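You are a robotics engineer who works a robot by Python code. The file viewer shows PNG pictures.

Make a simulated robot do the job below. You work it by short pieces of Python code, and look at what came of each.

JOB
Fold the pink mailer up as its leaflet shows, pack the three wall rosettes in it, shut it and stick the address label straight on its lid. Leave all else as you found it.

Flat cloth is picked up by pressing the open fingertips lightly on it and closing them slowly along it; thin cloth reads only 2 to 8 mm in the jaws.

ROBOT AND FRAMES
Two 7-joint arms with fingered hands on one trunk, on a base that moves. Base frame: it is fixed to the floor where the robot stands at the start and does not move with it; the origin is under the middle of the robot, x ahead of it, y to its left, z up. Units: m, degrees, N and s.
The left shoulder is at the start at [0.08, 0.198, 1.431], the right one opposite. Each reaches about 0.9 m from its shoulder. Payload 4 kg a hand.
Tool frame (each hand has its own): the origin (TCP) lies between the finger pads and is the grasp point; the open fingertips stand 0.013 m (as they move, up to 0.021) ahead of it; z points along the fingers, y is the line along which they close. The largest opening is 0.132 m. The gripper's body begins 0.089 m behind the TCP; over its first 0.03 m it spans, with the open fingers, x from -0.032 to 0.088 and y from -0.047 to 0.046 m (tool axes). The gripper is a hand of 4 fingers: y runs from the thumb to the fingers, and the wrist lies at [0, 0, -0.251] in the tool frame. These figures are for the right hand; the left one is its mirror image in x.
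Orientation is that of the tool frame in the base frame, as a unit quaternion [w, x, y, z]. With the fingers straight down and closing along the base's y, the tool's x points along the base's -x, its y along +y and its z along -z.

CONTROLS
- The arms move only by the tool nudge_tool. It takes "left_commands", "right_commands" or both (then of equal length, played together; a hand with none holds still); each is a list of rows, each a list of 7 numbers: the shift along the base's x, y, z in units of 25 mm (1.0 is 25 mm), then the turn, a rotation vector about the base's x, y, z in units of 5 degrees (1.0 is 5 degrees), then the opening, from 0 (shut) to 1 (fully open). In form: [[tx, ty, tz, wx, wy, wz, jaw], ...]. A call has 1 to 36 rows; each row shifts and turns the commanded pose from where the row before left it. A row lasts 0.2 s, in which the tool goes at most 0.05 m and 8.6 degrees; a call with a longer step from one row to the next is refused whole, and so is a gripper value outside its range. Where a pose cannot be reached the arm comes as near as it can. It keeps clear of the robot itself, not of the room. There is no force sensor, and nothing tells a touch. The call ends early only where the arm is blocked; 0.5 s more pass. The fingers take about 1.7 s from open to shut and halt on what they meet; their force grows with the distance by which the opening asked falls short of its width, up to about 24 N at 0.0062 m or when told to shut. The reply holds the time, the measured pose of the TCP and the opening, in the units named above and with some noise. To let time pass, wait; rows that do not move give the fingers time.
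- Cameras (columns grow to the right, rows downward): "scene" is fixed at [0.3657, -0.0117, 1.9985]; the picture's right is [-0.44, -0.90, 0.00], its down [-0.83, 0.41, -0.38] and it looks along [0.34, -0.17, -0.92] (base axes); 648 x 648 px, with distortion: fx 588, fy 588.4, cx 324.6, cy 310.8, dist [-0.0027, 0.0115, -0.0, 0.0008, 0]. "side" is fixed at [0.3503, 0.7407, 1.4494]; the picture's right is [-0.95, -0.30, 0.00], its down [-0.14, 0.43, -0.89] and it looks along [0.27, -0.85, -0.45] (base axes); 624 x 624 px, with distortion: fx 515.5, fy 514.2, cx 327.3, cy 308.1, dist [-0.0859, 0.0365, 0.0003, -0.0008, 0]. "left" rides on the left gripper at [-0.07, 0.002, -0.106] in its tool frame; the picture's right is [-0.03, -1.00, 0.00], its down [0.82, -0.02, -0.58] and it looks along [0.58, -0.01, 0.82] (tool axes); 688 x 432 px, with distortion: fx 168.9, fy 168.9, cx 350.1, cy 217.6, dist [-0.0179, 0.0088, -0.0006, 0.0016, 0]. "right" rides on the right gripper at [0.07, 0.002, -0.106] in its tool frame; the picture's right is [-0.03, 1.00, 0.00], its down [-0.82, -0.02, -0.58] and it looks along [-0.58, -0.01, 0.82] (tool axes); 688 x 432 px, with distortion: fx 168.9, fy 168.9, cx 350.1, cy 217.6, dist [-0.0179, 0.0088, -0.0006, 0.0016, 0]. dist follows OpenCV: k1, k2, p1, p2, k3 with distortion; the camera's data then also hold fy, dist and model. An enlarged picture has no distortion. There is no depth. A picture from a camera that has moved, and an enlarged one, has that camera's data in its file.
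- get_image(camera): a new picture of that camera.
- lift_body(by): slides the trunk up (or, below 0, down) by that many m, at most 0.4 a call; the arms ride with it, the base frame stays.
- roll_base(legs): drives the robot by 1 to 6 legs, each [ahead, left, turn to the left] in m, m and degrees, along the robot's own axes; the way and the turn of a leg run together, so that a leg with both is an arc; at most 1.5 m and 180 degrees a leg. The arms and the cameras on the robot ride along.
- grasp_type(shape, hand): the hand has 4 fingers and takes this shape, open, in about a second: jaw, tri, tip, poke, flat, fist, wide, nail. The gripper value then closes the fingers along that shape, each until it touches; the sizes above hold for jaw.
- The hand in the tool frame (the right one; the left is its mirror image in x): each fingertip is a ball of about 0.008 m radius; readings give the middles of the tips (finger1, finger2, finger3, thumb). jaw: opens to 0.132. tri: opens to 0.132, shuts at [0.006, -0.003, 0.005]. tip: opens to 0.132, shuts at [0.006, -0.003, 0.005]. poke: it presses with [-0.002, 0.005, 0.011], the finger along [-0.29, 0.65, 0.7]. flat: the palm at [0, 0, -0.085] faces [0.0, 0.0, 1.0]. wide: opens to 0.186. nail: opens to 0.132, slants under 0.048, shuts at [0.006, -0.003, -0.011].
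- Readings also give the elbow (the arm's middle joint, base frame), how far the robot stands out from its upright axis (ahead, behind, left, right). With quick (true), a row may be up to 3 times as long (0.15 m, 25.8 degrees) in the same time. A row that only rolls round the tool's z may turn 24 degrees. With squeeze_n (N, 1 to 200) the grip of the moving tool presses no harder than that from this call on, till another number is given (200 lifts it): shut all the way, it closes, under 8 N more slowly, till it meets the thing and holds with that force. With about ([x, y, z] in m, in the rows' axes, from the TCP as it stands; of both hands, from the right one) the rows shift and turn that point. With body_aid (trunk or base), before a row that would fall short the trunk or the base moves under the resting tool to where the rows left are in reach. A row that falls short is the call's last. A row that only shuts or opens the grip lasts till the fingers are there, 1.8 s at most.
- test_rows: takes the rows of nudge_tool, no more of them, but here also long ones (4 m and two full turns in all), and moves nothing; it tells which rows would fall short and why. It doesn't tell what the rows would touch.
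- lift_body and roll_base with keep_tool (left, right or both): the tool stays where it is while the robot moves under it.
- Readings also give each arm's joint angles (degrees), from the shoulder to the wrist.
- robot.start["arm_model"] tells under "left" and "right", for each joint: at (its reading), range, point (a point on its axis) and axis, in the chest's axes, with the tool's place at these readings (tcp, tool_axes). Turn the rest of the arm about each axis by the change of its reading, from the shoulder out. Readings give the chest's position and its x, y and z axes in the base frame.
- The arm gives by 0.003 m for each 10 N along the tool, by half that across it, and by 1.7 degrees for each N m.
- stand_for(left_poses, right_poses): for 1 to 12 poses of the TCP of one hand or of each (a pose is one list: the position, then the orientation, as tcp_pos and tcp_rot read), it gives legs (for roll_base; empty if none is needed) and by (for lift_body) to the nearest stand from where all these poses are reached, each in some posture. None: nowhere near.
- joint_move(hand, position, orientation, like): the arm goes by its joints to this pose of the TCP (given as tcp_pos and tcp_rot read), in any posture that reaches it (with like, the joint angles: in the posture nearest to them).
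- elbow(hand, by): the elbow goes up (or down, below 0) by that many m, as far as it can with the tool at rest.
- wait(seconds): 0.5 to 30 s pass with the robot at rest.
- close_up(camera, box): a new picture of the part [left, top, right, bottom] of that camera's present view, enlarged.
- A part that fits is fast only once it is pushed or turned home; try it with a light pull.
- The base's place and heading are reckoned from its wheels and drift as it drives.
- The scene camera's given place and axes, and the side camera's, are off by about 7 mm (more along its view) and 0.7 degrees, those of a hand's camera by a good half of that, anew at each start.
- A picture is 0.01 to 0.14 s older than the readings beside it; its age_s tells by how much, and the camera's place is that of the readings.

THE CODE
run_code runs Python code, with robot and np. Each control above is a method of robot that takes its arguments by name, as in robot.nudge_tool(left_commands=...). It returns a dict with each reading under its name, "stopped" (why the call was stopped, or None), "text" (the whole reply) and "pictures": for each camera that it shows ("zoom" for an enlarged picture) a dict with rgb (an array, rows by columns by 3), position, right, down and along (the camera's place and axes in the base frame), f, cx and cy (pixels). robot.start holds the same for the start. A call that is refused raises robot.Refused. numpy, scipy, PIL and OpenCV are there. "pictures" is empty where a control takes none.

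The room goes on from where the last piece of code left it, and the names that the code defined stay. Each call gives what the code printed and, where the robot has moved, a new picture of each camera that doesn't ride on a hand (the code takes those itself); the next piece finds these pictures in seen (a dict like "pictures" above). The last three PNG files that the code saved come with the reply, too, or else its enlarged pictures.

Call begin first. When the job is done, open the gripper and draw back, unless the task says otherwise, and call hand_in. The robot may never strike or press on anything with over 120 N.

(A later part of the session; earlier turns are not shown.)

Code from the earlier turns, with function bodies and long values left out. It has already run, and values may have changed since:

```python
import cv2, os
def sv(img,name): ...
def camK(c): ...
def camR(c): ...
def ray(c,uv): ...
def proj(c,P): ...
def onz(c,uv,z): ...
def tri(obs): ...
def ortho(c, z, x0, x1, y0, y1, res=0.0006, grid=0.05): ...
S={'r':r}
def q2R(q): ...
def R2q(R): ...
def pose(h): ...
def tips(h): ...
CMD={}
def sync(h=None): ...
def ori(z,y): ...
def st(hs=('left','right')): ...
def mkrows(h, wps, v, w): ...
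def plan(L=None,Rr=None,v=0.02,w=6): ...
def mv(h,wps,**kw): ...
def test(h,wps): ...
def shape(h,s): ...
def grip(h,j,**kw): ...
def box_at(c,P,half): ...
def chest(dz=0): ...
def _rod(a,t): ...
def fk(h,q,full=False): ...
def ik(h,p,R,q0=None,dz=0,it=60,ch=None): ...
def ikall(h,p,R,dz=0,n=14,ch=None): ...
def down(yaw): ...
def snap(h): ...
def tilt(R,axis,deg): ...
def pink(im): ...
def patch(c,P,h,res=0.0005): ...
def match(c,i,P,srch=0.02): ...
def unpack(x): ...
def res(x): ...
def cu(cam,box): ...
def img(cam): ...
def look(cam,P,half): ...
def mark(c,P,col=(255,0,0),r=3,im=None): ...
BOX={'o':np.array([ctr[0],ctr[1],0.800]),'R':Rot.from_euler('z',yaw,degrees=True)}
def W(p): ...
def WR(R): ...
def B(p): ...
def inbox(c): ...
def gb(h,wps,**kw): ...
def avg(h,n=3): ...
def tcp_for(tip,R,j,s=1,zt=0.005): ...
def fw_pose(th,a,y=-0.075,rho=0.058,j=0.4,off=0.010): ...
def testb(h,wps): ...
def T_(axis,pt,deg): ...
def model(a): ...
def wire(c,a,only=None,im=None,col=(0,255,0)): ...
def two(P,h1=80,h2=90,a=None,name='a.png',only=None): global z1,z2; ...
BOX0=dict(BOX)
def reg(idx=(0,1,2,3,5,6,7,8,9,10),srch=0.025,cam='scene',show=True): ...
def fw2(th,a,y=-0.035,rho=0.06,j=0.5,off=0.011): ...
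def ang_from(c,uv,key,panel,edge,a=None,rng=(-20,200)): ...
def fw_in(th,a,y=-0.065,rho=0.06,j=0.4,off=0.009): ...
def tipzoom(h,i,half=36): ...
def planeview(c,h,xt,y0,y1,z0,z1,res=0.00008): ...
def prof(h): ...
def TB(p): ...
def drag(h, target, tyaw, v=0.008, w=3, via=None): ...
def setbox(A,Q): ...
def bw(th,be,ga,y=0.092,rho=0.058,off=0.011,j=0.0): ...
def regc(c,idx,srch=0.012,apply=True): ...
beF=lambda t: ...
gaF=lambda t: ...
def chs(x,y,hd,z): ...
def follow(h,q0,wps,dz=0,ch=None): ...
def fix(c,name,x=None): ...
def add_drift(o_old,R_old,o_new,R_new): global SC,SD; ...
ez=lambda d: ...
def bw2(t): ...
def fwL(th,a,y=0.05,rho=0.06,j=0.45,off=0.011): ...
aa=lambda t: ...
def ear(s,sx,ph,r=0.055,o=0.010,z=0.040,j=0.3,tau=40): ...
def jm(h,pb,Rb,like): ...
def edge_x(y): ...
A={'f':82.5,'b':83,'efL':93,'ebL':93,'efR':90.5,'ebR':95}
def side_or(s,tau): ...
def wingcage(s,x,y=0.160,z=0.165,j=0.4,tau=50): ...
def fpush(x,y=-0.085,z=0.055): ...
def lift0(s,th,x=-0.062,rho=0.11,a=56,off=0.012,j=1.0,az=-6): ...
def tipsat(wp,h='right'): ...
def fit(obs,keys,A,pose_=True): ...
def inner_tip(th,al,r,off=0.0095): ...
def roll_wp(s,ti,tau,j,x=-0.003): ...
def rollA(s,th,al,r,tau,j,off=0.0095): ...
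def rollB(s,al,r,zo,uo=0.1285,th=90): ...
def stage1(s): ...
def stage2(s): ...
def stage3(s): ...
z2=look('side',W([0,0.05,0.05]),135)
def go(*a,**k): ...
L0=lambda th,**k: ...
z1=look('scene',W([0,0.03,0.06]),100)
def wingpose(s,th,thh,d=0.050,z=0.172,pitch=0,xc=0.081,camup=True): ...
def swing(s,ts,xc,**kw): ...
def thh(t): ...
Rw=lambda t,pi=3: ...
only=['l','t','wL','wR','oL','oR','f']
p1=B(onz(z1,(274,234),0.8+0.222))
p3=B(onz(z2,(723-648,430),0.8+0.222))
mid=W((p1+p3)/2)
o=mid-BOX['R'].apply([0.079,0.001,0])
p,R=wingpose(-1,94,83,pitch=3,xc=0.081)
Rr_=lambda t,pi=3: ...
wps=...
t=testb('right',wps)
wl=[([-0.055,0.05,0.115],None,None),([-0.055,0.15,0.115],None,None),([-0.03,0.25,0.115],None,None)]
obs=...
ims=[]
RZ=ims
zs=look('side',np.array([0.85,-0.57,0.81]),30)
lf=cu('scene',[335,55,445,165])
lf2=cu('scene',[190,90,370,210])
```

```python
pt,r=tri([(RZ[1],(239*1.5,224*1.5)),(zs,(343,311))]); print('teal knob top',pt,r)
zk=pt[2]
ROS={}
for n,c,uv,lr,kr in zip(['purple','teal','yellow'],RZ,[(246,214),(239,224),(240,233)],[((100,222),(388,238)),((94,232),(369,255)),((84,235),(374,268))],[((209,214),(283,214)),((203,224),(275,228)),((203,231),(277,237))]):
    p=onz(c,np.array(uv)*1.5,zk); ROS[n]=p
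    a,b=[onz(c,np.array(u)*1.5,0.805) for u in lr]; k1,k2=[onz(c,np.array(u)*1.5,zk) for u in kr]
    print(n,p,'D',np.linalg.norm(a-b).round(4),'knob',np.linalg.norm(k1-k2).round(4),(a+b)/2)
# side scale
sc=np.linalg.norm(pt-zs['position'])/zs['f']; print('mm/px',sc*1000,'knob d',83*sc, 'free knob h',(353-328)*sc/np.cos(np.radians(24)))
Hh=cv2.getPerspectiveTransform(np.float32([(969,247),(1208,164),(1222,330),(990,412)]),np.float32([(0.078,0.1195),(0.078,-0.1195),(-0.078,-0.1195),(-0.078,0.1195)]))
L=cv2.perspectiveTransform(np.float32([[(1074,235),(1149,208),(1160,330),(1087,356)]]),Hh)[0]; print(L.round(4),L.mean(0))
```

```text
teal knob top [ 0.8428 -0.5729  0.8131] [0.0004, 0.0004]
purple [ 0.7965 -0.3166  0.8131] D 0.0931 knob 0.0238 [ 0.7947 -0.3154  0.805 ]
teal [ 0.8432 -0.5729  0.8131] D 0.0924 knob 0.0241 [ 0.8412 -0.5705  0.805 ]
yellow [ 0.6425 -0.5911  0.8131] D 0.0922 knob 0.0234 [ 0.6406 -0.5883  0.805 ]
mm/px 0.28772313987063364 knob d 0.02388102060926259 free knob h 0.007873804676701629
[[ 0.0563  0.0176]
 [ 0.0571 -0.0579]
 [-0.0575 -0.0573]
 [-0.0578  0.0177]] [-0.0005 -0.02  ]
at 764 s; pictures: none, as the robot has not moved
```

```python
r=S['r']; print(r['stands out'],r['robot x, y, heading'],r['chest position'],r['trunk travel left (down, up)'])
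toT=lambda p:BOX0['R'].inv().apply(np.array(p)-BOX0['o'])
print('robot in table frame',toT([*r['robot x, y, heading'][:2],0.8]), BOX0['o'],np.degrees(BOX0['R'].as_rotvec()))
for n in ROS: print(n,toT(ROS[n]))
c0,C0=chest(0)
HD=ez(-3.5)
def ikw(h,p,R,q0,ch):
    q,e,_=ik(h,p,R,q0,ch=ch); return np.round(q).astype(int).tolist(),round(e*1000,1)
for dx,dy,dz in [(0.10,-0.15,0),(0.10,-0.15,-0.06),(0.10,-0.36,0),(0.10,-0.36,-0.06),(0.10,-0.36,-0.12)]:
    ch=(c0+C0[:,0]*dx+C0[:,1]*dy+np.array([0,0,dz]),C0)
    for n in (['purple'] if dy>-0.2 else ['teal','yellow']):
        print(dx,dy,dz,n,[(t,ikw('right',ROS[n],HD*tilt(down(0),'y',-t),[0,20,50,20,40,-110,-30],ch)) for t in (0,10,18,25)])
print((HD*tilt(down(0),'y',-18)).apply([0,0,1]))
sv(cu('scene',[380,380,648,648])['rgb'],'a.png'); sv(cu('side',[300,300,624,624])['rgb'],'b.png')
```

```text
[0.635, 0.275, 0.418, 0.275] [0.0168, 0.0304, -3.4] [0.0212, 0.0295, 1.275] [-0.692, 0.148]
robot in table frame [-0.5706  0.0217 -0.    ] [ 0.5848 -0.0275  0.8   ] [ 0.      0.     -3.6403]
purple [ 0.2296 -0.2751  0.0131]
teal [ 0.2925 -0.5279  0.0131]
yellow [ 0.0933 -0.5588  0.0131]
0.1 -0.15 0 purple [(0, ([-5, 71, -12, 19, 27, -92, -58], np.float64(4.6))), (10, ([-5, 38, 28, 22, 27, -94, -57], np.float64(0.1))), (18, ([-5, 25, 37, 31, 25, -89, -58], np.float64(0.1))), (25, ([-6, 16, 42, 38, 21, -83, -60], np.float64(0.2)))]
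0.1 -0.15 -0.06 purple [(0, ([-5, 59, 15, 13, 33, -105, -52], np.float64(0.1))), (10, ([-5, 35, 38, 23, 32, -104, -52], np.float64(0.0))), (18, ([-5, 23, 46, 31, 29, -99, -54], np.float64(0.0))), (25, ([-6, 14, 51, 38, 25, -92, -57], np.float64(0.1)))]
0.1 -0.36 0 teal [(0, ([-1, 76, -14, 15, 24, -86, -65], np.float64(54.0))), (10, ([-1, 74, -14, 15, 21, -76, -68], np.float64(22.9))), (18, ([-1, 57, 6, 18, 20, -74, -69], np.float64(0.2))), (25, ([-1, 39, 21, 27, 20, -73, -69], np.float64(0.2)))]
0.1 -0.36 0 yellow [(0, ([3, 2, 63, 32, 40, -118, -53], np.float64(0.0))), (10, ([3, -10, 67, 43, 35, -109, -58], np.float64(0.3))), (18, ([3, -18, 67, 52, 32, -99, -63], np.float64(0.1))), (25, ([4, -25, 66, 59, 28, -90, -67], np.float64(0.0)))]
0.1 -0.36 -0.06 teal [(0, ([-1, 84, -16, 12, 26, -91, -64], np.float64(40.7))), (10, ([-1, 76, -12, 19, 25, -86, -64], np.float64(5.0))), (18, ([-1, 48, 22, 22, 25, -88, -64], np.float64(0.1))), (25, ([-1, 35, 32, 29, 24, -84, -65], np.float64(0.0)))]
0.1 -0.36 -0.06 yellow [(0, ([3, 1, 72, 29, 46, -129, -47], np.float64(0.0))), (10, ([3, -11, 76, 42, 41, -119, -53], np.float64(0.0))), (18, ([3, -20, 76, 52, 36, -109, -58], np.float64(0.1))), (25, ([4, -27, 75, 60, 33, -100, -62], np.float64(0.0)))]
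0.1 -0.36 -0.12 teal [(0, ([-1, 73, -6, 29, 36, -113, -53], np.float64(30.9))), (10, ([-1, 70, 6, 14, 29, -97, -60], np.float64(0.2))), (18, ([-1, 47, 31, 22, 30, -98, -60], np.float64(0.3))), (25, ([-1, 35, 39, 29, 28, -94, -61], np.float64(0.3)))]
0.1 -0.36 -0.12 yellow [(0, ([3, 3, 81, 25, 53, -139, -40], np.float64(0.1))), (10, ([3, -10, 84, 39, 47, -129, -47], np.float64(0.0))), (18, ([3, -20, 84, 51, 42, -120, -52], np.float64(0.1))), (25, ([4, -27, 83, 60, 37, -111, -57], np.float64(0.0)))]
[ 0.3084 -0.0189 -0.9511]
at 764 s; pictures: a.png, b.png
```

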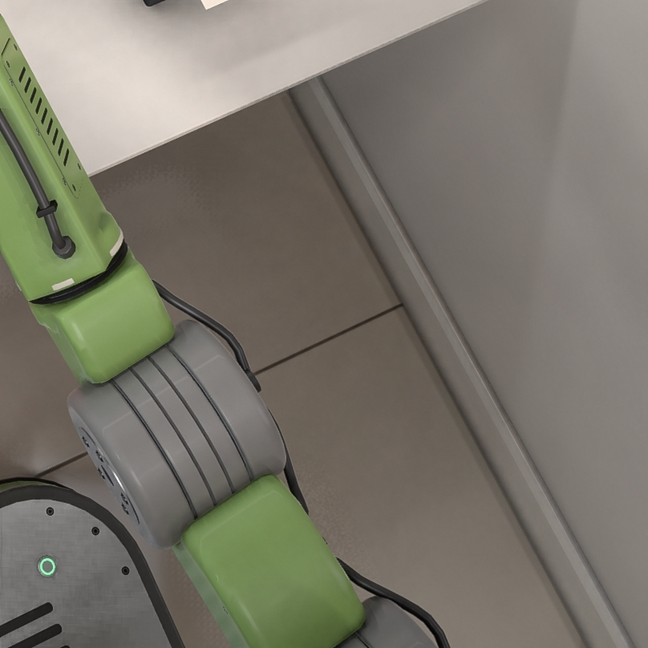

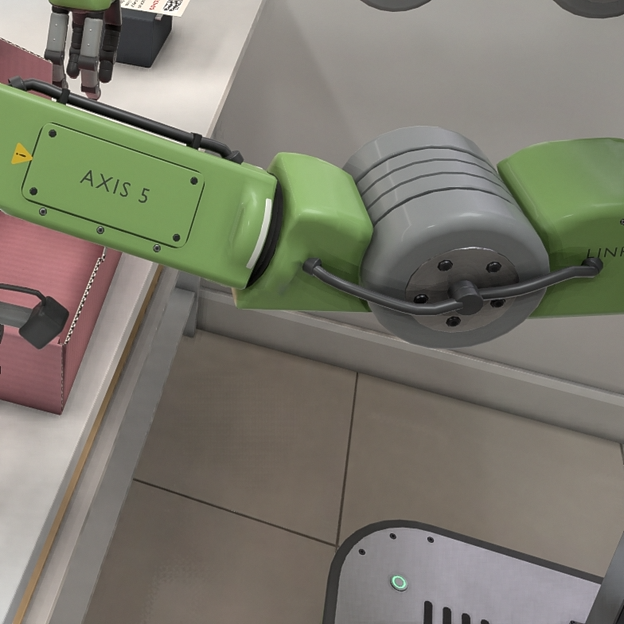

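```python
def RB(p):
    x,y,hd=S['r']['robot x, y, heading']; return np.array([x,y,0])+ez(hd).apply(p)
wl=[(RB([0.45,0.50,0.92]),HD*down(180+25),0.2),(RB([0.30,0.62,0.92]),HD*down(180+50),0.2),(RB([0.17,0.66,0.92]),HD*down(180+65),0.2)]
print(test('left',wl).split('\n')[0]); mv('left',wl,v=0.035,w=8)
shape('right','nail'); grip('right',0.26)
print(S['r']['right_fingertips'],S['r']['right_grip_width'])
P=CMD['right'][0]
z2=look('side',P+[0,0,0.05],60); c=img('right'); sv(z2['rgb'],'a.png'); sv(c['rgb'],'b.png')
```

```text
every row is in reach
left p [0.2265 0.6776 0.918 ] err mm [ 0.9 -1.6 -2. ] rot err [-0.1  0.1 -0.1] w 0.0265 jaw q [79.3, -0.2, 75.8, 34.3, 55.6, -142.2, -48.8]
right p [ 0.585  -0.1221  0.9213] err mm [-0.3  3.1  1.3] rot err [-0.2  0.2 -0.1] w 0.0339 nail q [-6.8, 10.1, 63.1, 37.9, 61.8, -143.4, -26.7]
[[0.0181, 0.0251, -0.011], [-0.0177, 0.0254, -0.0111], [-0.0173, -0.0257, -0.0107], [0.0181, -0.0248, -0.0105]] 0.0339
at 771 s; pictures: scene, side, a.png, b.png
```

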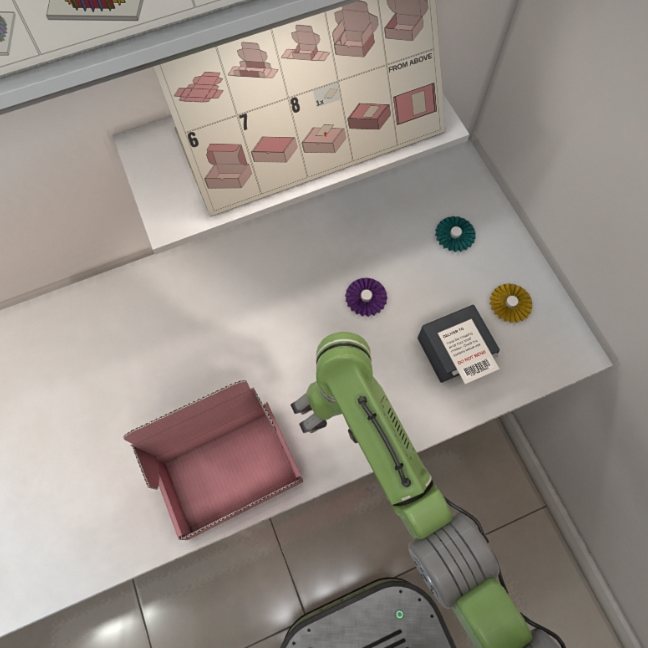

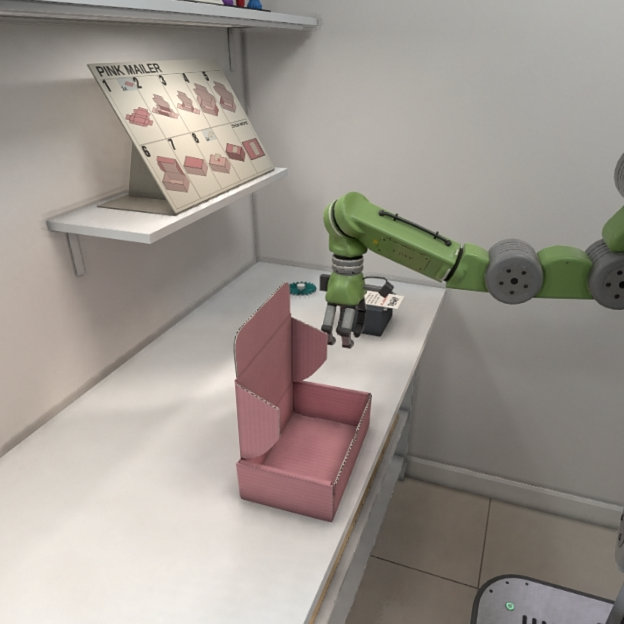

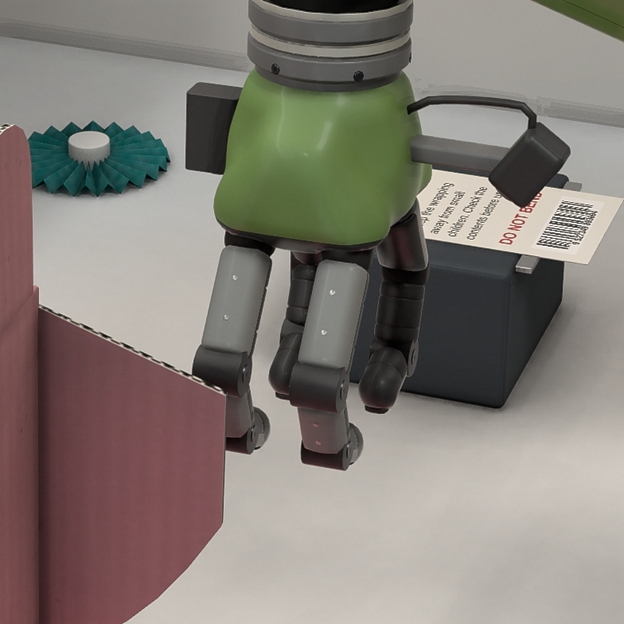

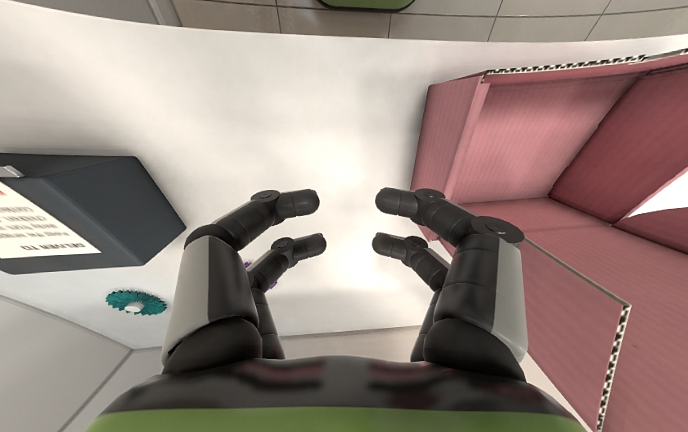

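```python
for j in (0.18,0.09,0.0,0.18):
    grip('right',j,quiet=True); print(j,S['r']['right_fingertips'],S['r']['right_grip_width'])
c=cu('right',[240,150,460,290]); sv(c['rgb'],'a.png')
z2=look('side',CMD['right'][0]+[0,0,0.02],30); sv(z2['rgb'],'b.png')
grip('right',0.28)
```

```text
0.18 [[0.0182, 0.0181, -0.012], [-0.0176, 0.0179, -0.0111], [-0.0179, -0.0178, -0.01], [0.0182, -0.0193, -0.0108]] 0.0222
0.09 [[0.0178, 0.0131, -0.0112], [-0.0182, 0.0129, -0.0111], [-0.0182, -0.0128, -0.0107], [0.0179, -0.0137, -0.0112]] 0.0103
0.0 [[0.0186, 0.0046, -0.0107], [-0.0179, 0.0052, -0.0114], [-0.0171, -0.005, -0.0116], [0.0172, -0.0053, -0.0116]] 0.0
0.18 [[0.0179, 0.0205, -0.0108], [-0.0175, 0.0195, -0.0112], [-0.0179, -0.0198, -0.0107], [0.0194, -0.02, -0.0099]] 0.0216
right p [ 0.585  -0.1221  0.9213] err mm [-0.3  3.1  1.3] rot err [-0.2  0.2 -0.1] w 0.0345 nail q [-6.8, 10.1, 63.1, 37.9, 61.7, -143.4, -26.7]
at 776 s; pictures: scene, side, a.png, b.png
```

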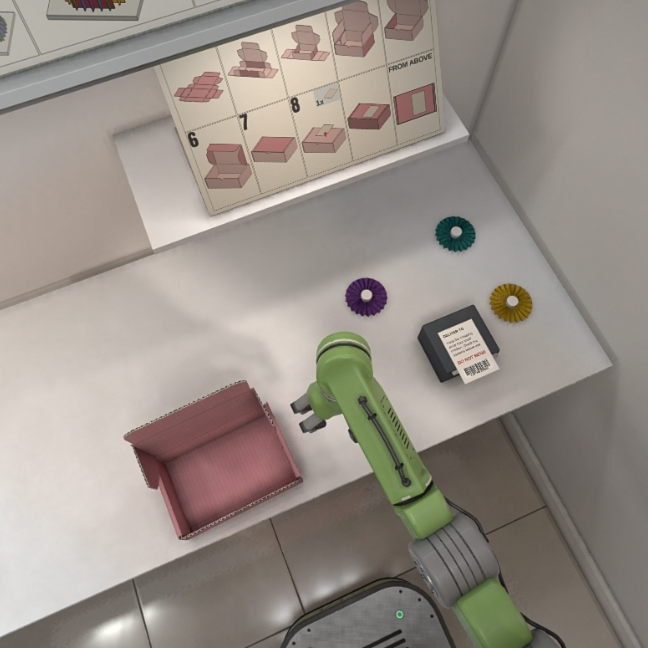

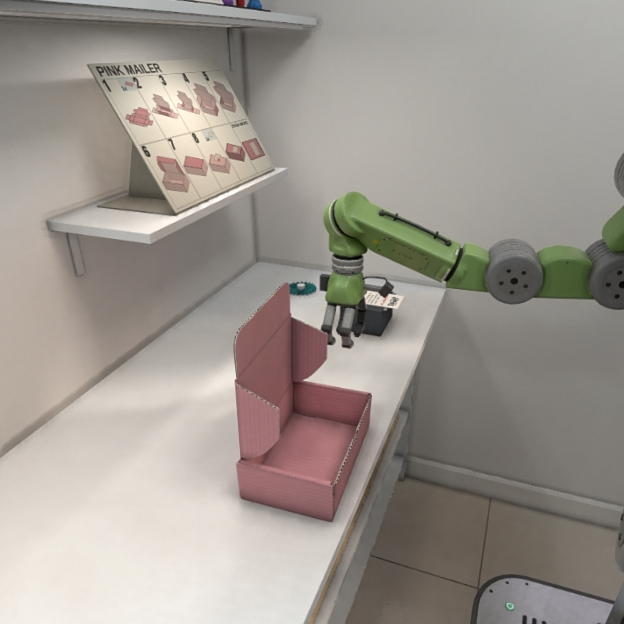

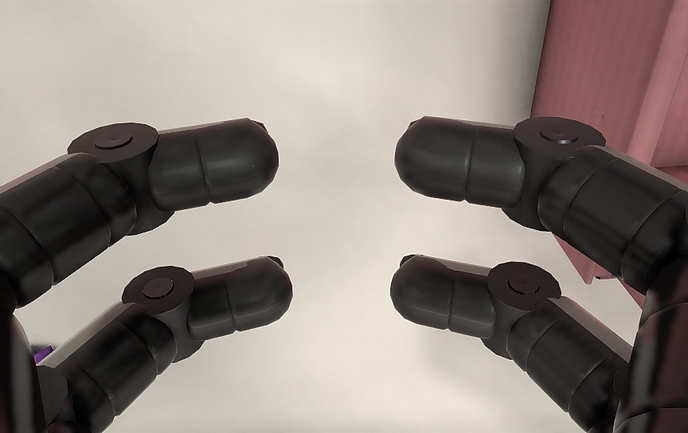

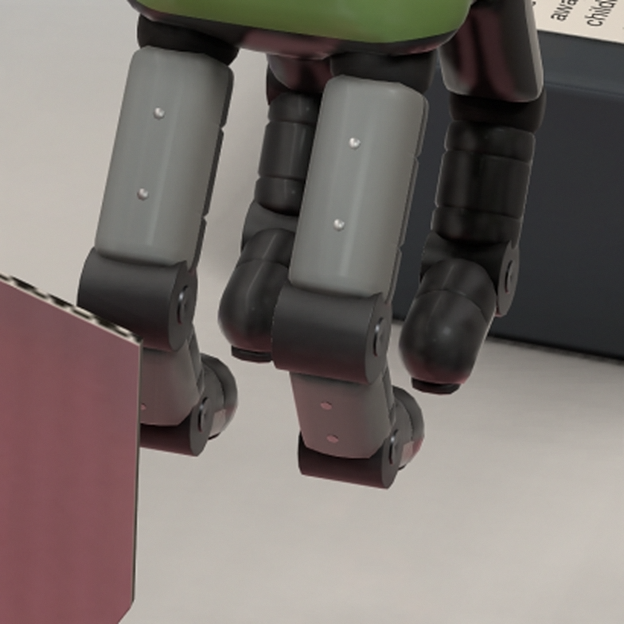

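```python
shape('right','jaw'); grip('right',0.33)
S['r']=robot.roll_base(legs=[[0.0,-0.10,0],[0.13,0,0]]); sync(); print(S['r']['stopped'],S['r']['robot x, y, heading'],S['r']['stands out']); st()
Rv=HD*down(0)
def rospose(P,zc,R=None,row=-1):
    R=Rv if R is None else R
    return np.array([P[0],P[1],zc])-R.apply([row*0.018,0,0.005])
mv('right',[(rospose(ROS['purple'],0.87),Rv,0.33)],v=0.02)
c=img('right'); zc=cu('right',[255,170,445,290]); 
sv(np.vstack([mark(c,[ROS['purple']]),mark(zc,[ROS['purple']])]),'a.png')
z1=look('scene',ROS['purple']+[0,0,0.03],50); z2=look('side',ROS['purple']+[0,0,0.03],50); sv(np.hstack([z1['rgb'][:624],z2['rgb']]),'b.png')
```

```text
right p [ 0.585  -0.1221  0.9213] err mm [-0.3  3.1  1.3] rot err [-0.2  0.2 -0.1] w 0.0434 jaw q [-6.8, 10.1, 63.1, 37.9, 61.7, -143.4, -26.7]
None [0.1447, -0.08, -3.7] [0.635, 0.275, 0.719, 0.275]
left p [0.3511 0.5677 0.9187] err mm [0. 0. 0.] rot err [0. 0. 0.] w 0.0265 jaw q [79.3, -0.4, 76.0, 34.5, 55.5, -142.2, -48.8]
right p [ 0.7089 -0.2321  0.9203] err mm [0. 0. 0.] rot err [0. 0. 0.] w 0.0439 jaw q [-6.8, 9.9, 63.3, 37.9, 61.8, -143.4, -26.6]
right p [ 0.7796 -0.3167  0.8752] err mm [ 1.1 -1.2  0.2] rot err [ 0.   0.2 -0.1] w 0.0439 jaw q [0.0, 33.5, 35.4, 31.2, 43.6, -124.5, -46.5]
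at 784 s; pictures: scene, side, a.png, b.png
```

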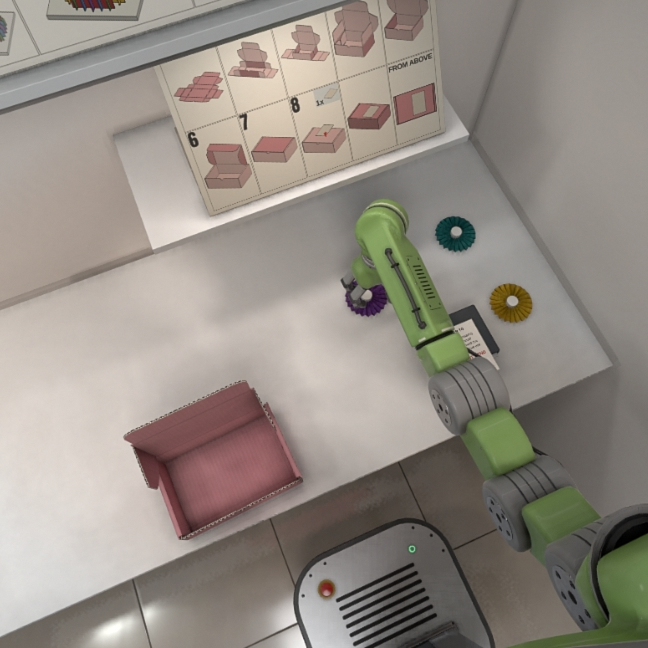

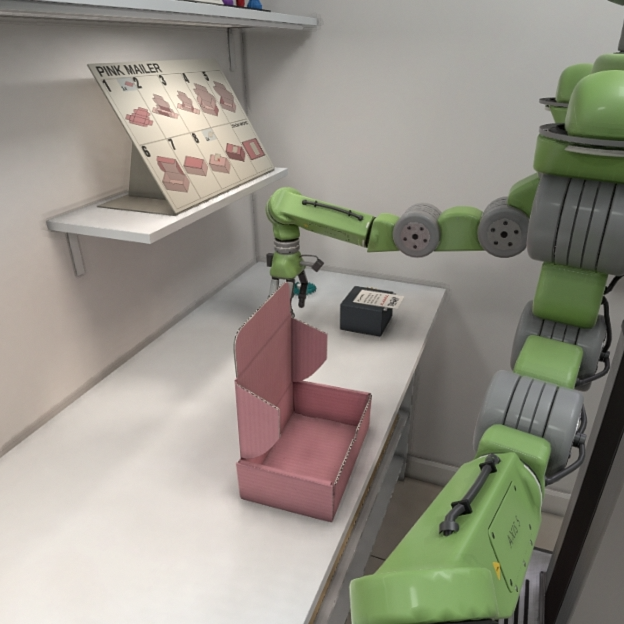

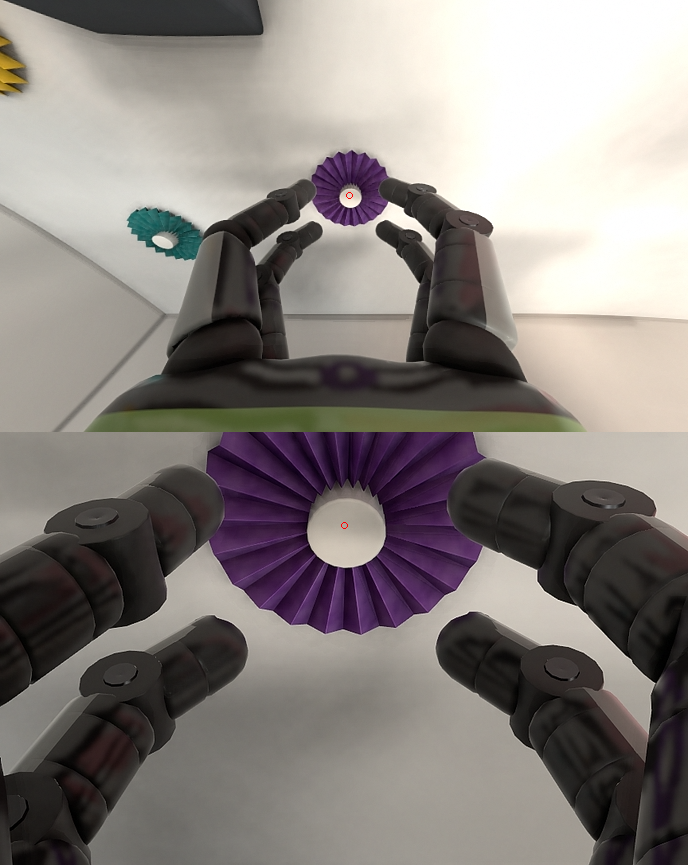

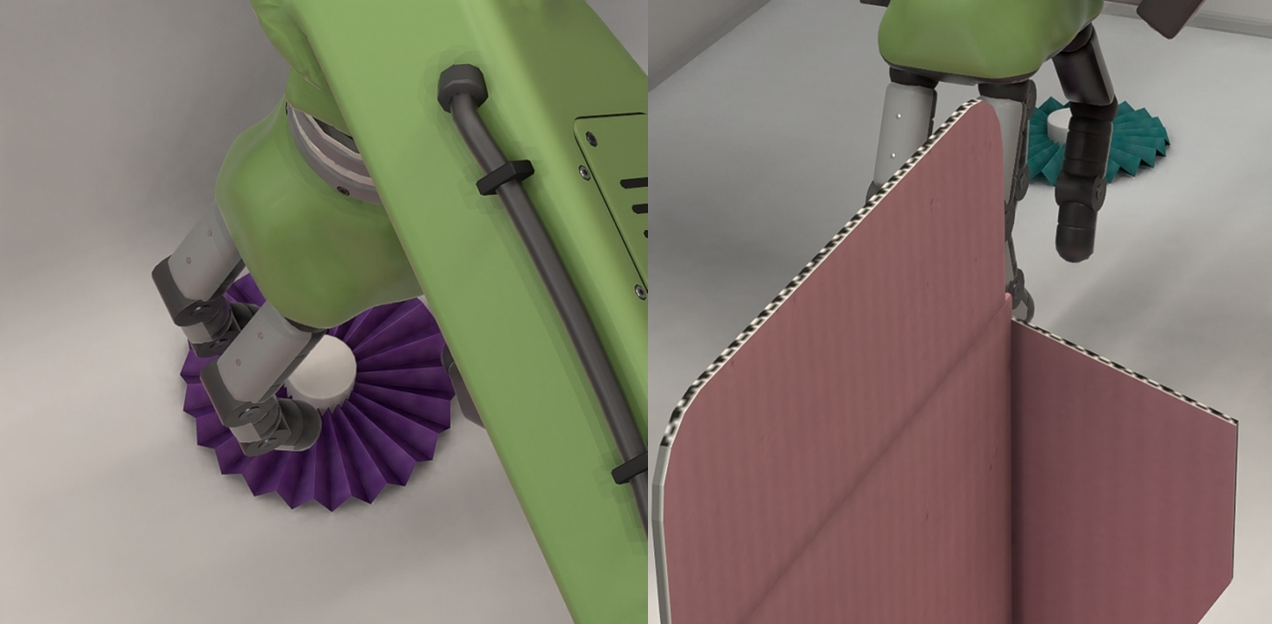

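```python
zc0=zc
mv('right',[(rospose(ROS['purple']+[-0.04,0,0],0.835),Rv,0.33)],v=0.015)
zc1=cu('right',[255,170,445,290])
mv('right',[(rospose(ROS['purple'],0.835),Rv,0.33)],v=0.015)
zc2=cu('right',[255,170,445,290])
sv(np.vstack([mark(zc1,[ROS['purple']]),mark(zc2,[ROS['purple']])]),'a.png')
```

```text
right p [ 0.738  -0.3148  0.8408] err mm [-0.5  0.7  0.8] rot err [-0.2  0.   0.1] w 0.0439 jaw q [0.1, 19.2, 42.7, 37.9, 43.1, -123.7, -47.1]
right p [ 0.7796 -0.3149  0.8389] err mm [ 1.1  0.6 -1.1] rot err [-0.1  0.1  0.1] w 0.0439 jaw q [-0.2, 33.9, 31.3, 28.4, 38.0, -114.8, -51.8]
at 786 s; pictures: scene, side, a.png
```

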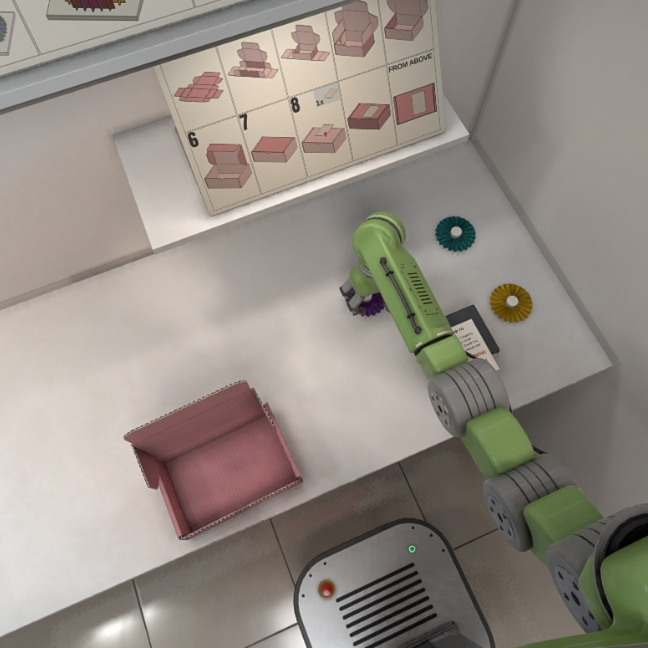

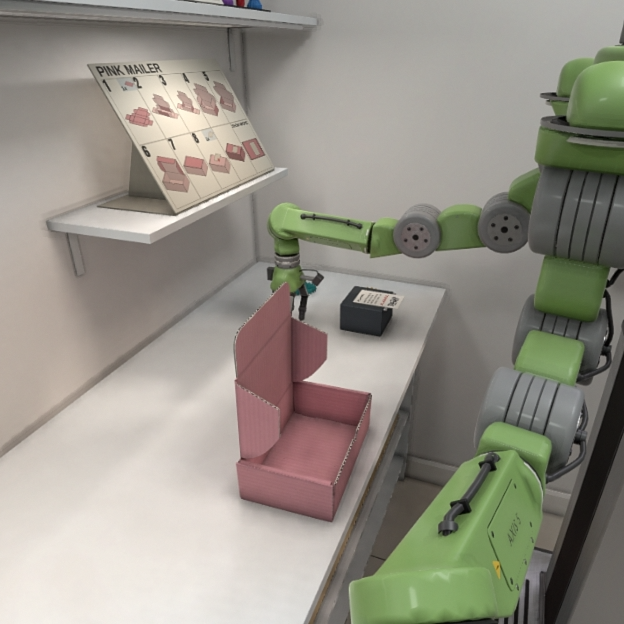

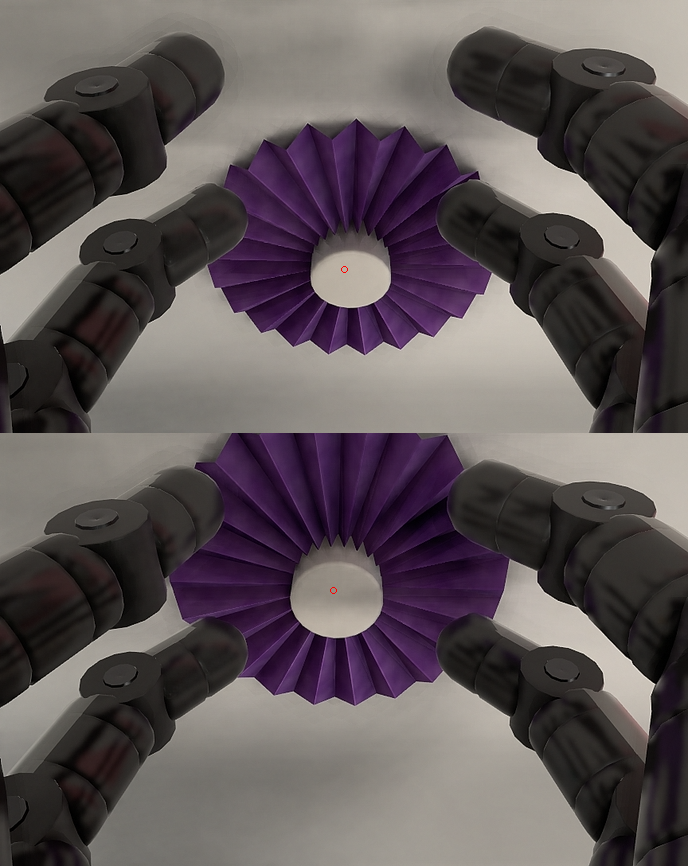

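```python
p,r=tri([(zc0,(347,100)),(zc1,(351,279)),(zc2,(337,599-433))]); print(p,r)
p_,r=tri([(zc0,(347,100)),(zc1,(351,279)),(zc2,(337,599-433)),(RZ[0],(246*1.5,214*1.5))]); print(p_,r)
# knob front: top edge vs ridge contact, from zc1
for uv in [(351,251),(348,231),(351,237)]:
    o,v=ray(zc1,uv); t=(p[0]-0.012-o[0])/v[0]; print(uv,o+t*v)
for uv in [(357,119),(331,139)]:
    o,v=ray(zc1,uv); t=(p[0]-0.046-o[0])/v[0]; print(uv,o+t*v)
print(tips('right'))
```

```text
[ 0.7967 -0.3154  0.8169] [0.0004, 0.0006, 0.0002]
[ 0.7949 -0.3152  0.8191] [0.0007, 0.0006, 0.0003, 0.0005]
(351, 251) [ 0.7847 -0.3139  0.818 ]
(348, 231) [ 0.7847 -0.3148  0.8095]
(351, 237) [ 0.7847 -0.3139  0.8122]
(357, 119) [ 0.7507 -0.3097  0.804 ]
(331, 139) [ 0.7507 -0.3164  0.8131]
[[ 0.7634 -0.2856  0.834 ]
 [ 0.7993 -0.2866  0.8336]
 [ 0.7955 -0.3459  0.8345]
 [ 0.7584 -0.3438  0.8338]]
at 786 s; pictures: none, as the robot has not moved
```

```python
P=np.array([0.7965,-0.3154,0.817])
mv('right',[(rospose(P,0.826),Rv,0.27),(rospose(P,0.818),Rv,0.27)],v=0.005)
a=cu('right',[255,170,445,290])
grip('right',0.0,squeeze_n=5); print(S['r']['right_fingertips'])
b=cu('right',[255,170,445,290])
mv('right',[(rospose(P,0.838),Rv,None)],v=0.006); print(S['r']['right_fingertips'])
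c=cu('right',[255,170,445,290])
sv(np.vstack([np.hstack([a['rgb'],b['rgb']]),np.hstack([c['rgb'],img('right')['rgb'][:c['rgb'].shape[0]] if False else c['rgb']*0])]),'a.png')
```

```text
right p [ 0.7785 -0.3148  0.8227] err mm [-0.  -0.5 -0.3] rot err [-0.1  0.   0.1] w 0.0352 jaw q [-0.3, 34.6, 28.5, 28.3, 36.2, -111.3, -53.6]
right p [ 0.779  -0.3147  0.8254] err mm [ 0.5 -0.4  2.4] rot err [-0.1 -0.2  0.2] w 0.0052 jaw q [-0.3, 34.5, 28.8, 28.4, 36.3, -111.4, -53.5]
[[0.018, 0.005, 0.0046], [-0.0175, 0.0121, 0.0046], [-0.0184, -0.0144, 0.0041], [0.0186, -0.0072, 0.0044]]
right p [ 0.7804 -0.3132  0.8435] err mm [1.9 1.1 0.5] rot err [-0.1  0.   0.1] w 0.0052 jaw q [-0.3, 33.6, 32.1, 28.3, 38.2, -115.1, -51.6]
[[0.018, 0.005, 0.0046], [-0.0175, 0.0121, 0.0046], [-0.0184, -0.0144, 0.0041], [0.0186, -0.0072, 0.0044]]
at 794 s; pictures: scene, side, a.png
```

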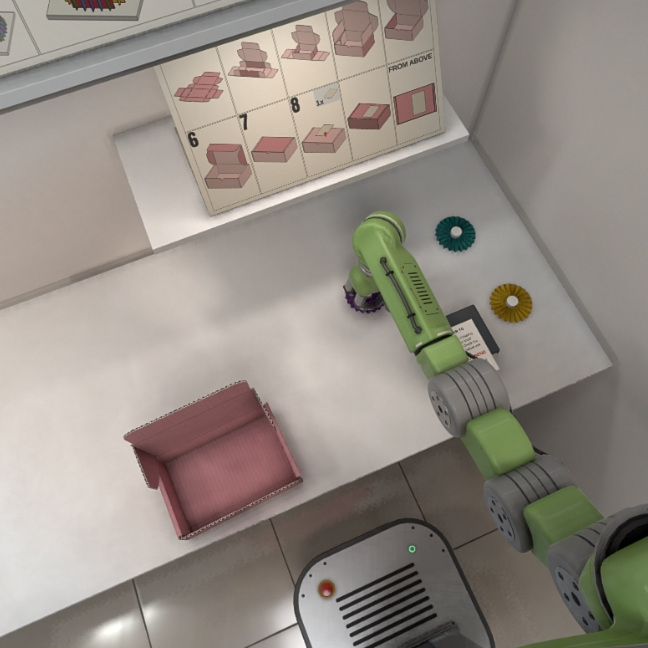

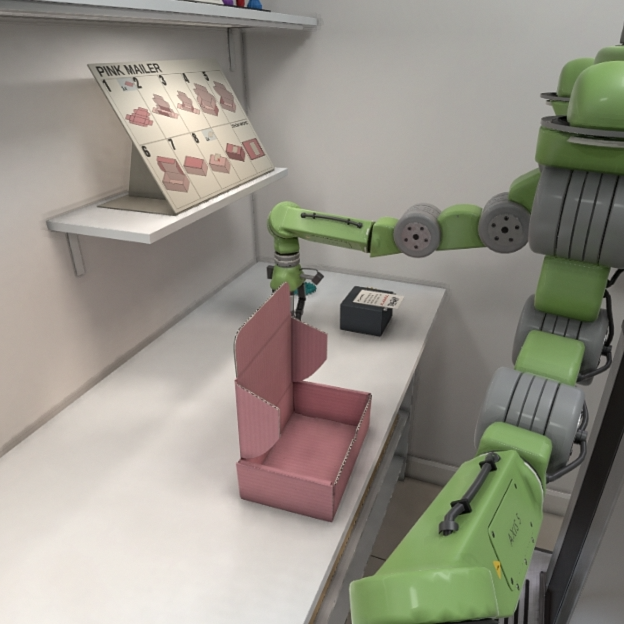

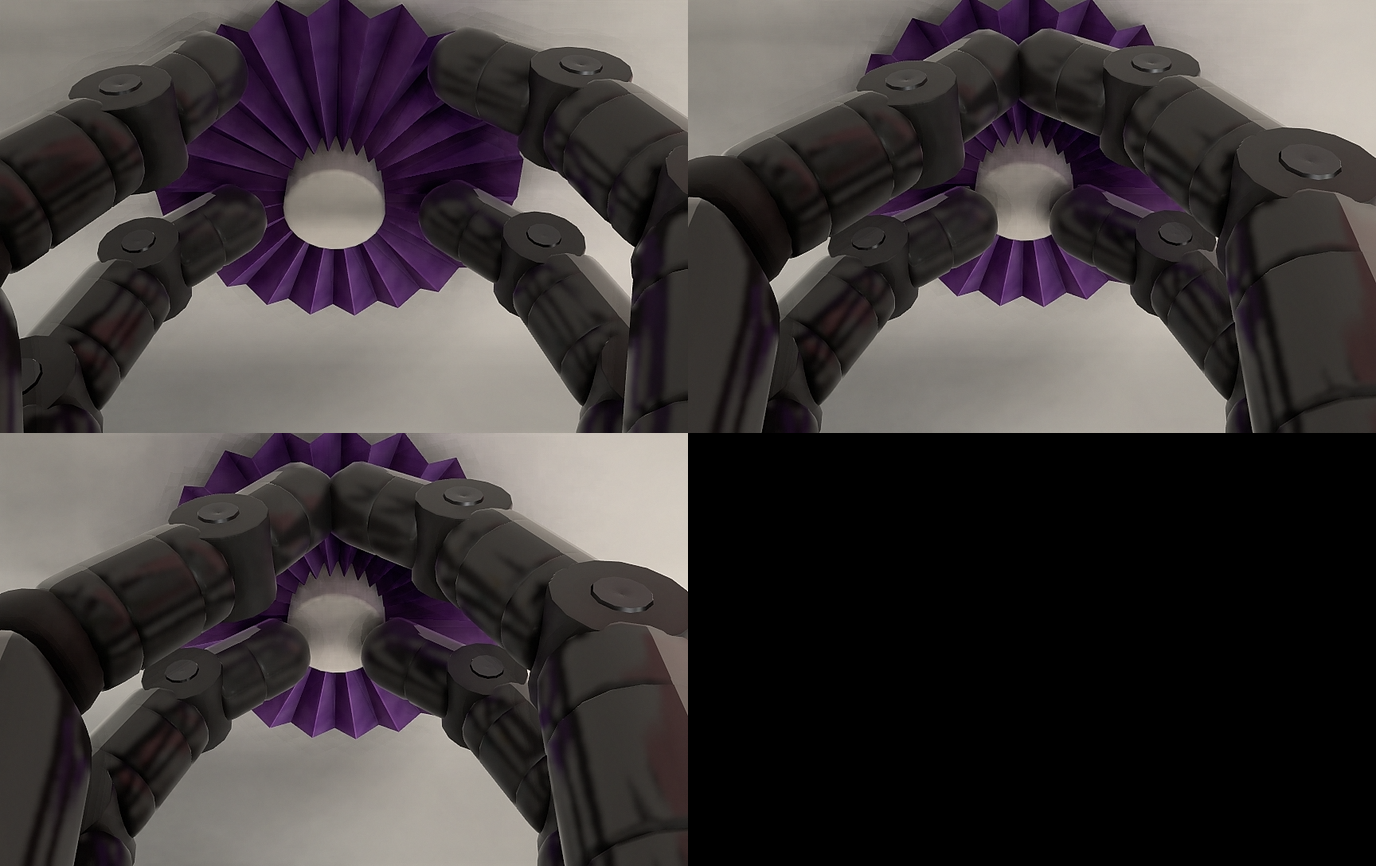

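```python
def bpose(x,y,zc):
    R=WR(down(0)); return (rospose(W([x,y,0]),zc,R),R,None)
wps=[(rospose(P,0.87),Rv,None),(rospose(P+[-0.04,0.04,0],0.912),Rv,None),bpose(-0.02,-0.23,0.912),bpose(-0.05,-0.17,0.912),bpose(-0.05,-0.06,0.912),bpose(0.008,-0.049,0.912)]
print(test('right',wps).split('\n')[0])
mv('right',wps[:2],v=0.01); a=img('right')
mv('right',wps[2:],v=0.012); b=img('right')
sv(np.vstack([a['rgb'],wire(b,A,only+['base'])]),'a.png')
two([0.0,-0.03,0.08],100,110,A,'b.png',only=only)
```

```text
every row is in reach
right p [ 0.7371 -0.2743  0.9167] err mm [-1.4  0.  -0.3] rot err [-0.1 -0.1  0.1] w 0.0052 jaw q [-4.4, 17.3, 58.3, 29.8, 48.9, -132.9, -36.8]
right p [0.5716 0.0462 0.9164] err mm [-1.5 -0.1 -0.6] rot err [-0.1  0.2 -0.1] w 0.0052 jaw q [-45.8, 4.2, 74.8, 27.7, 51.1, -135.9, 4.4]
at 806 s; pictures: scene, side, a.png, b.png
```

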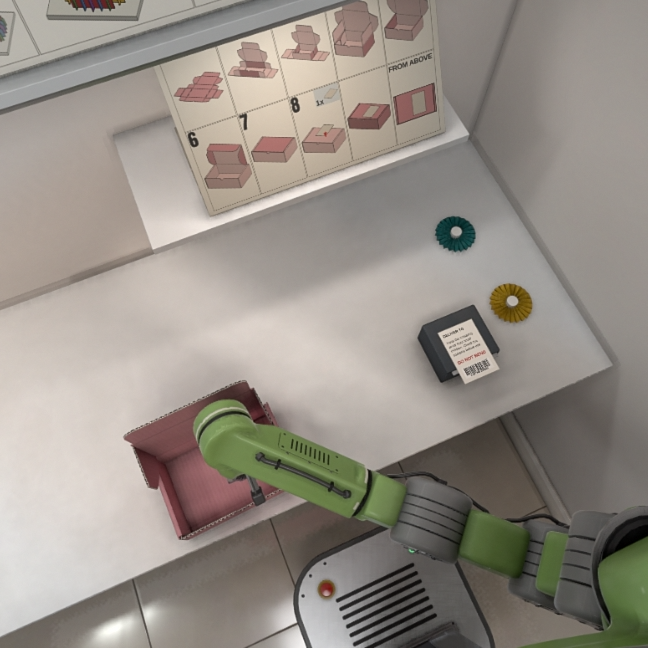

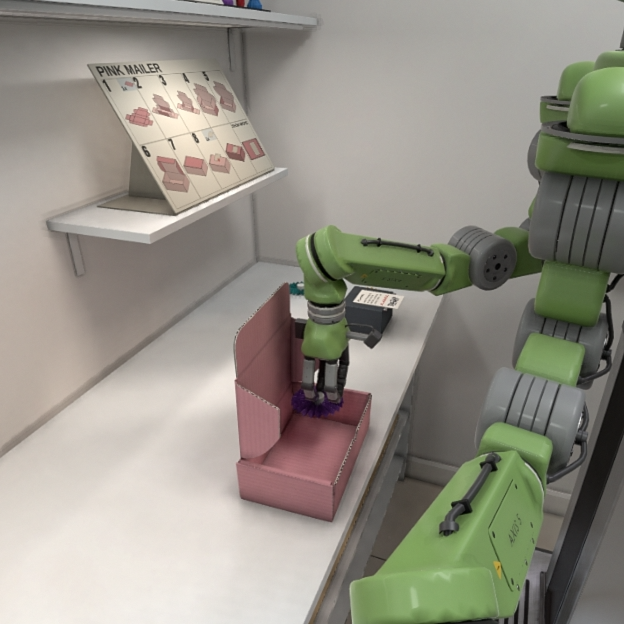

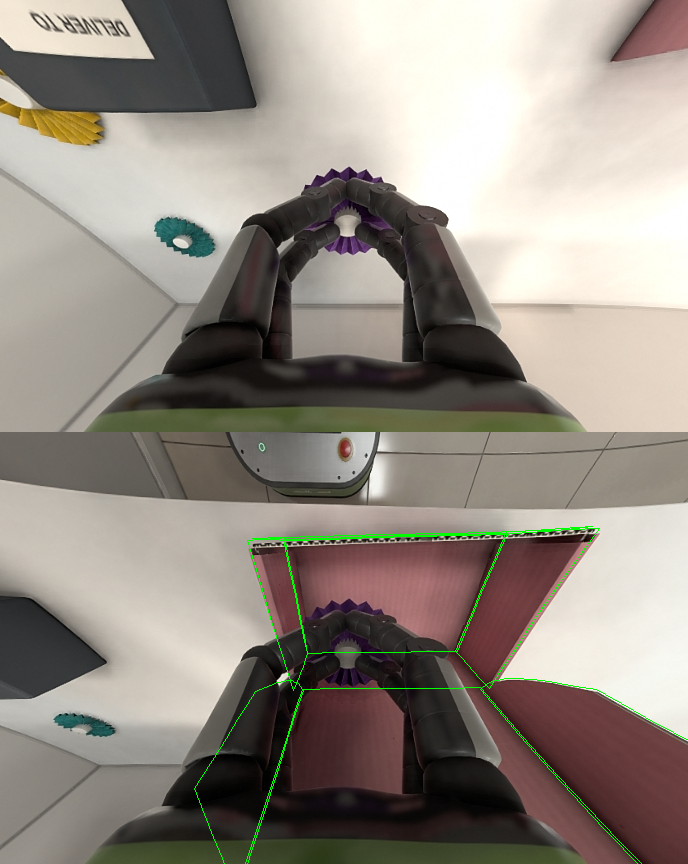

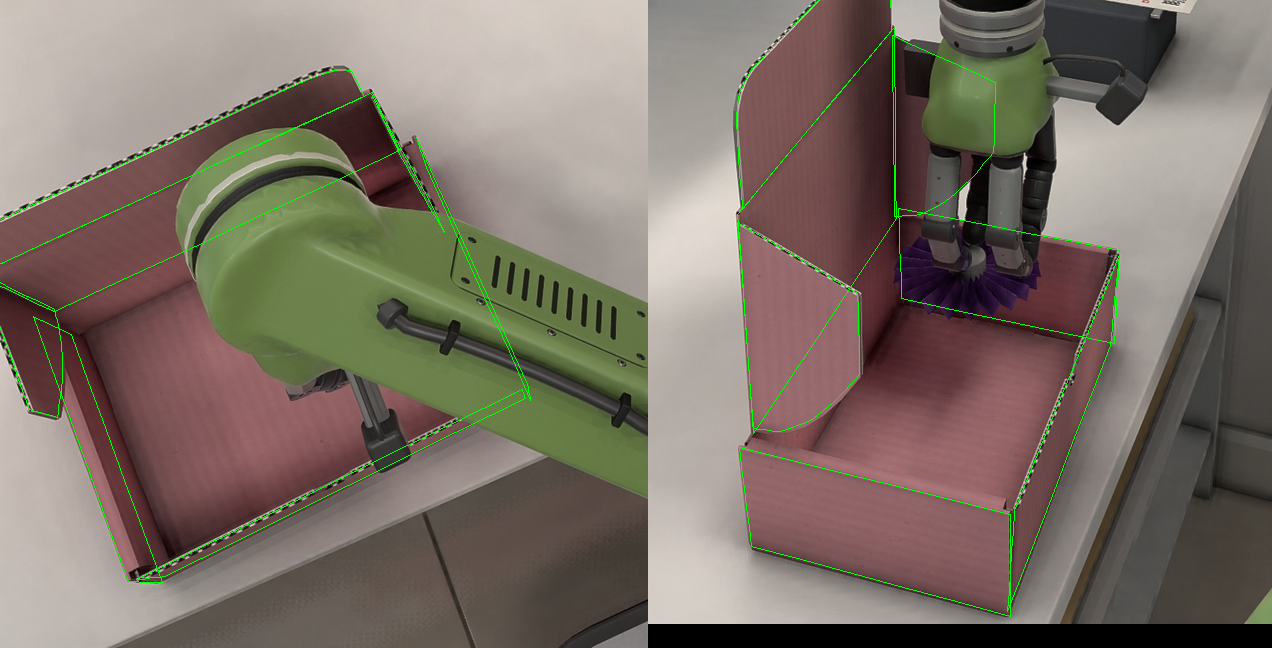

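```python
mv('right',[bpose(0.018,-0.049,0.87),bpose(0.021,-0.052,0.835)],v=0.012)
mv('right',[bpose(0.021,-0.052,0.8232)],v=0.004)
grip('right',0.2,squeeze_n=200)
mv('right',[bpose(0.018,-0.049,0.86),bpose(0.005,-0.045,0.912)],v=0.012)
b=img('right'); sv(wire(b,A,only+['base']),'a.png')
mv('right',[bpose(-0.05,-0.06,0.912),bpose(-0.05,-0.17,0.912),bpose(-0.0,-0.26,0.912)],v=0.025)
two([0.0,-0.0,0.08],100,110,None,'b.png',only=only)
```

```text
right p [0.5858 0.0425 0.8392] err mm [-0.3 -0.6 -0.8] rot err [-0.1  0.2 -0.1] w 0.0052 jaw q [-44.5, 6.3, 61.1, 31.1, 42.3, -122.2, -5.8]
right p [0.5864 0.0432 0.8297] err mm [0.3 0.1 1.5] rot err [-0.1  0.1 -0.2] w 0.0052 jaw q [-44.5, 7.0, 59.1, 31.1, 41.0, -120.2, -6.9]
right p [0.5862 0.043  0.8293] err mm [ 0.1 -0.1  1.1] rot err [-0.1  0.1 -0.1] w 0.0256 jaw q [-44.5, 7.0, 59.1, 31.2, 41.0, -120.2, -6.9]
right p [0.5703 0.051  0.9181] err mm [0.1 0.7 1.1] rot err [-0.1  0.1 -0.1] w 0.0256 jaw q [-46.3, 4.7, 74.9, 25.7, 49.3, -133.4, 3.1]
right p [ 0.562  -0.1628  0.9169] err mm [ 0.5  1.8 -0.1] rot err [-0.1  0.1 -0.1] w 0.0256 jaw q [-22.2, -31.9, 93.0, 52.1, 61.2, -149.2, -9.1]
at 815 s; pictures: scene, side, a.png, b.png
```

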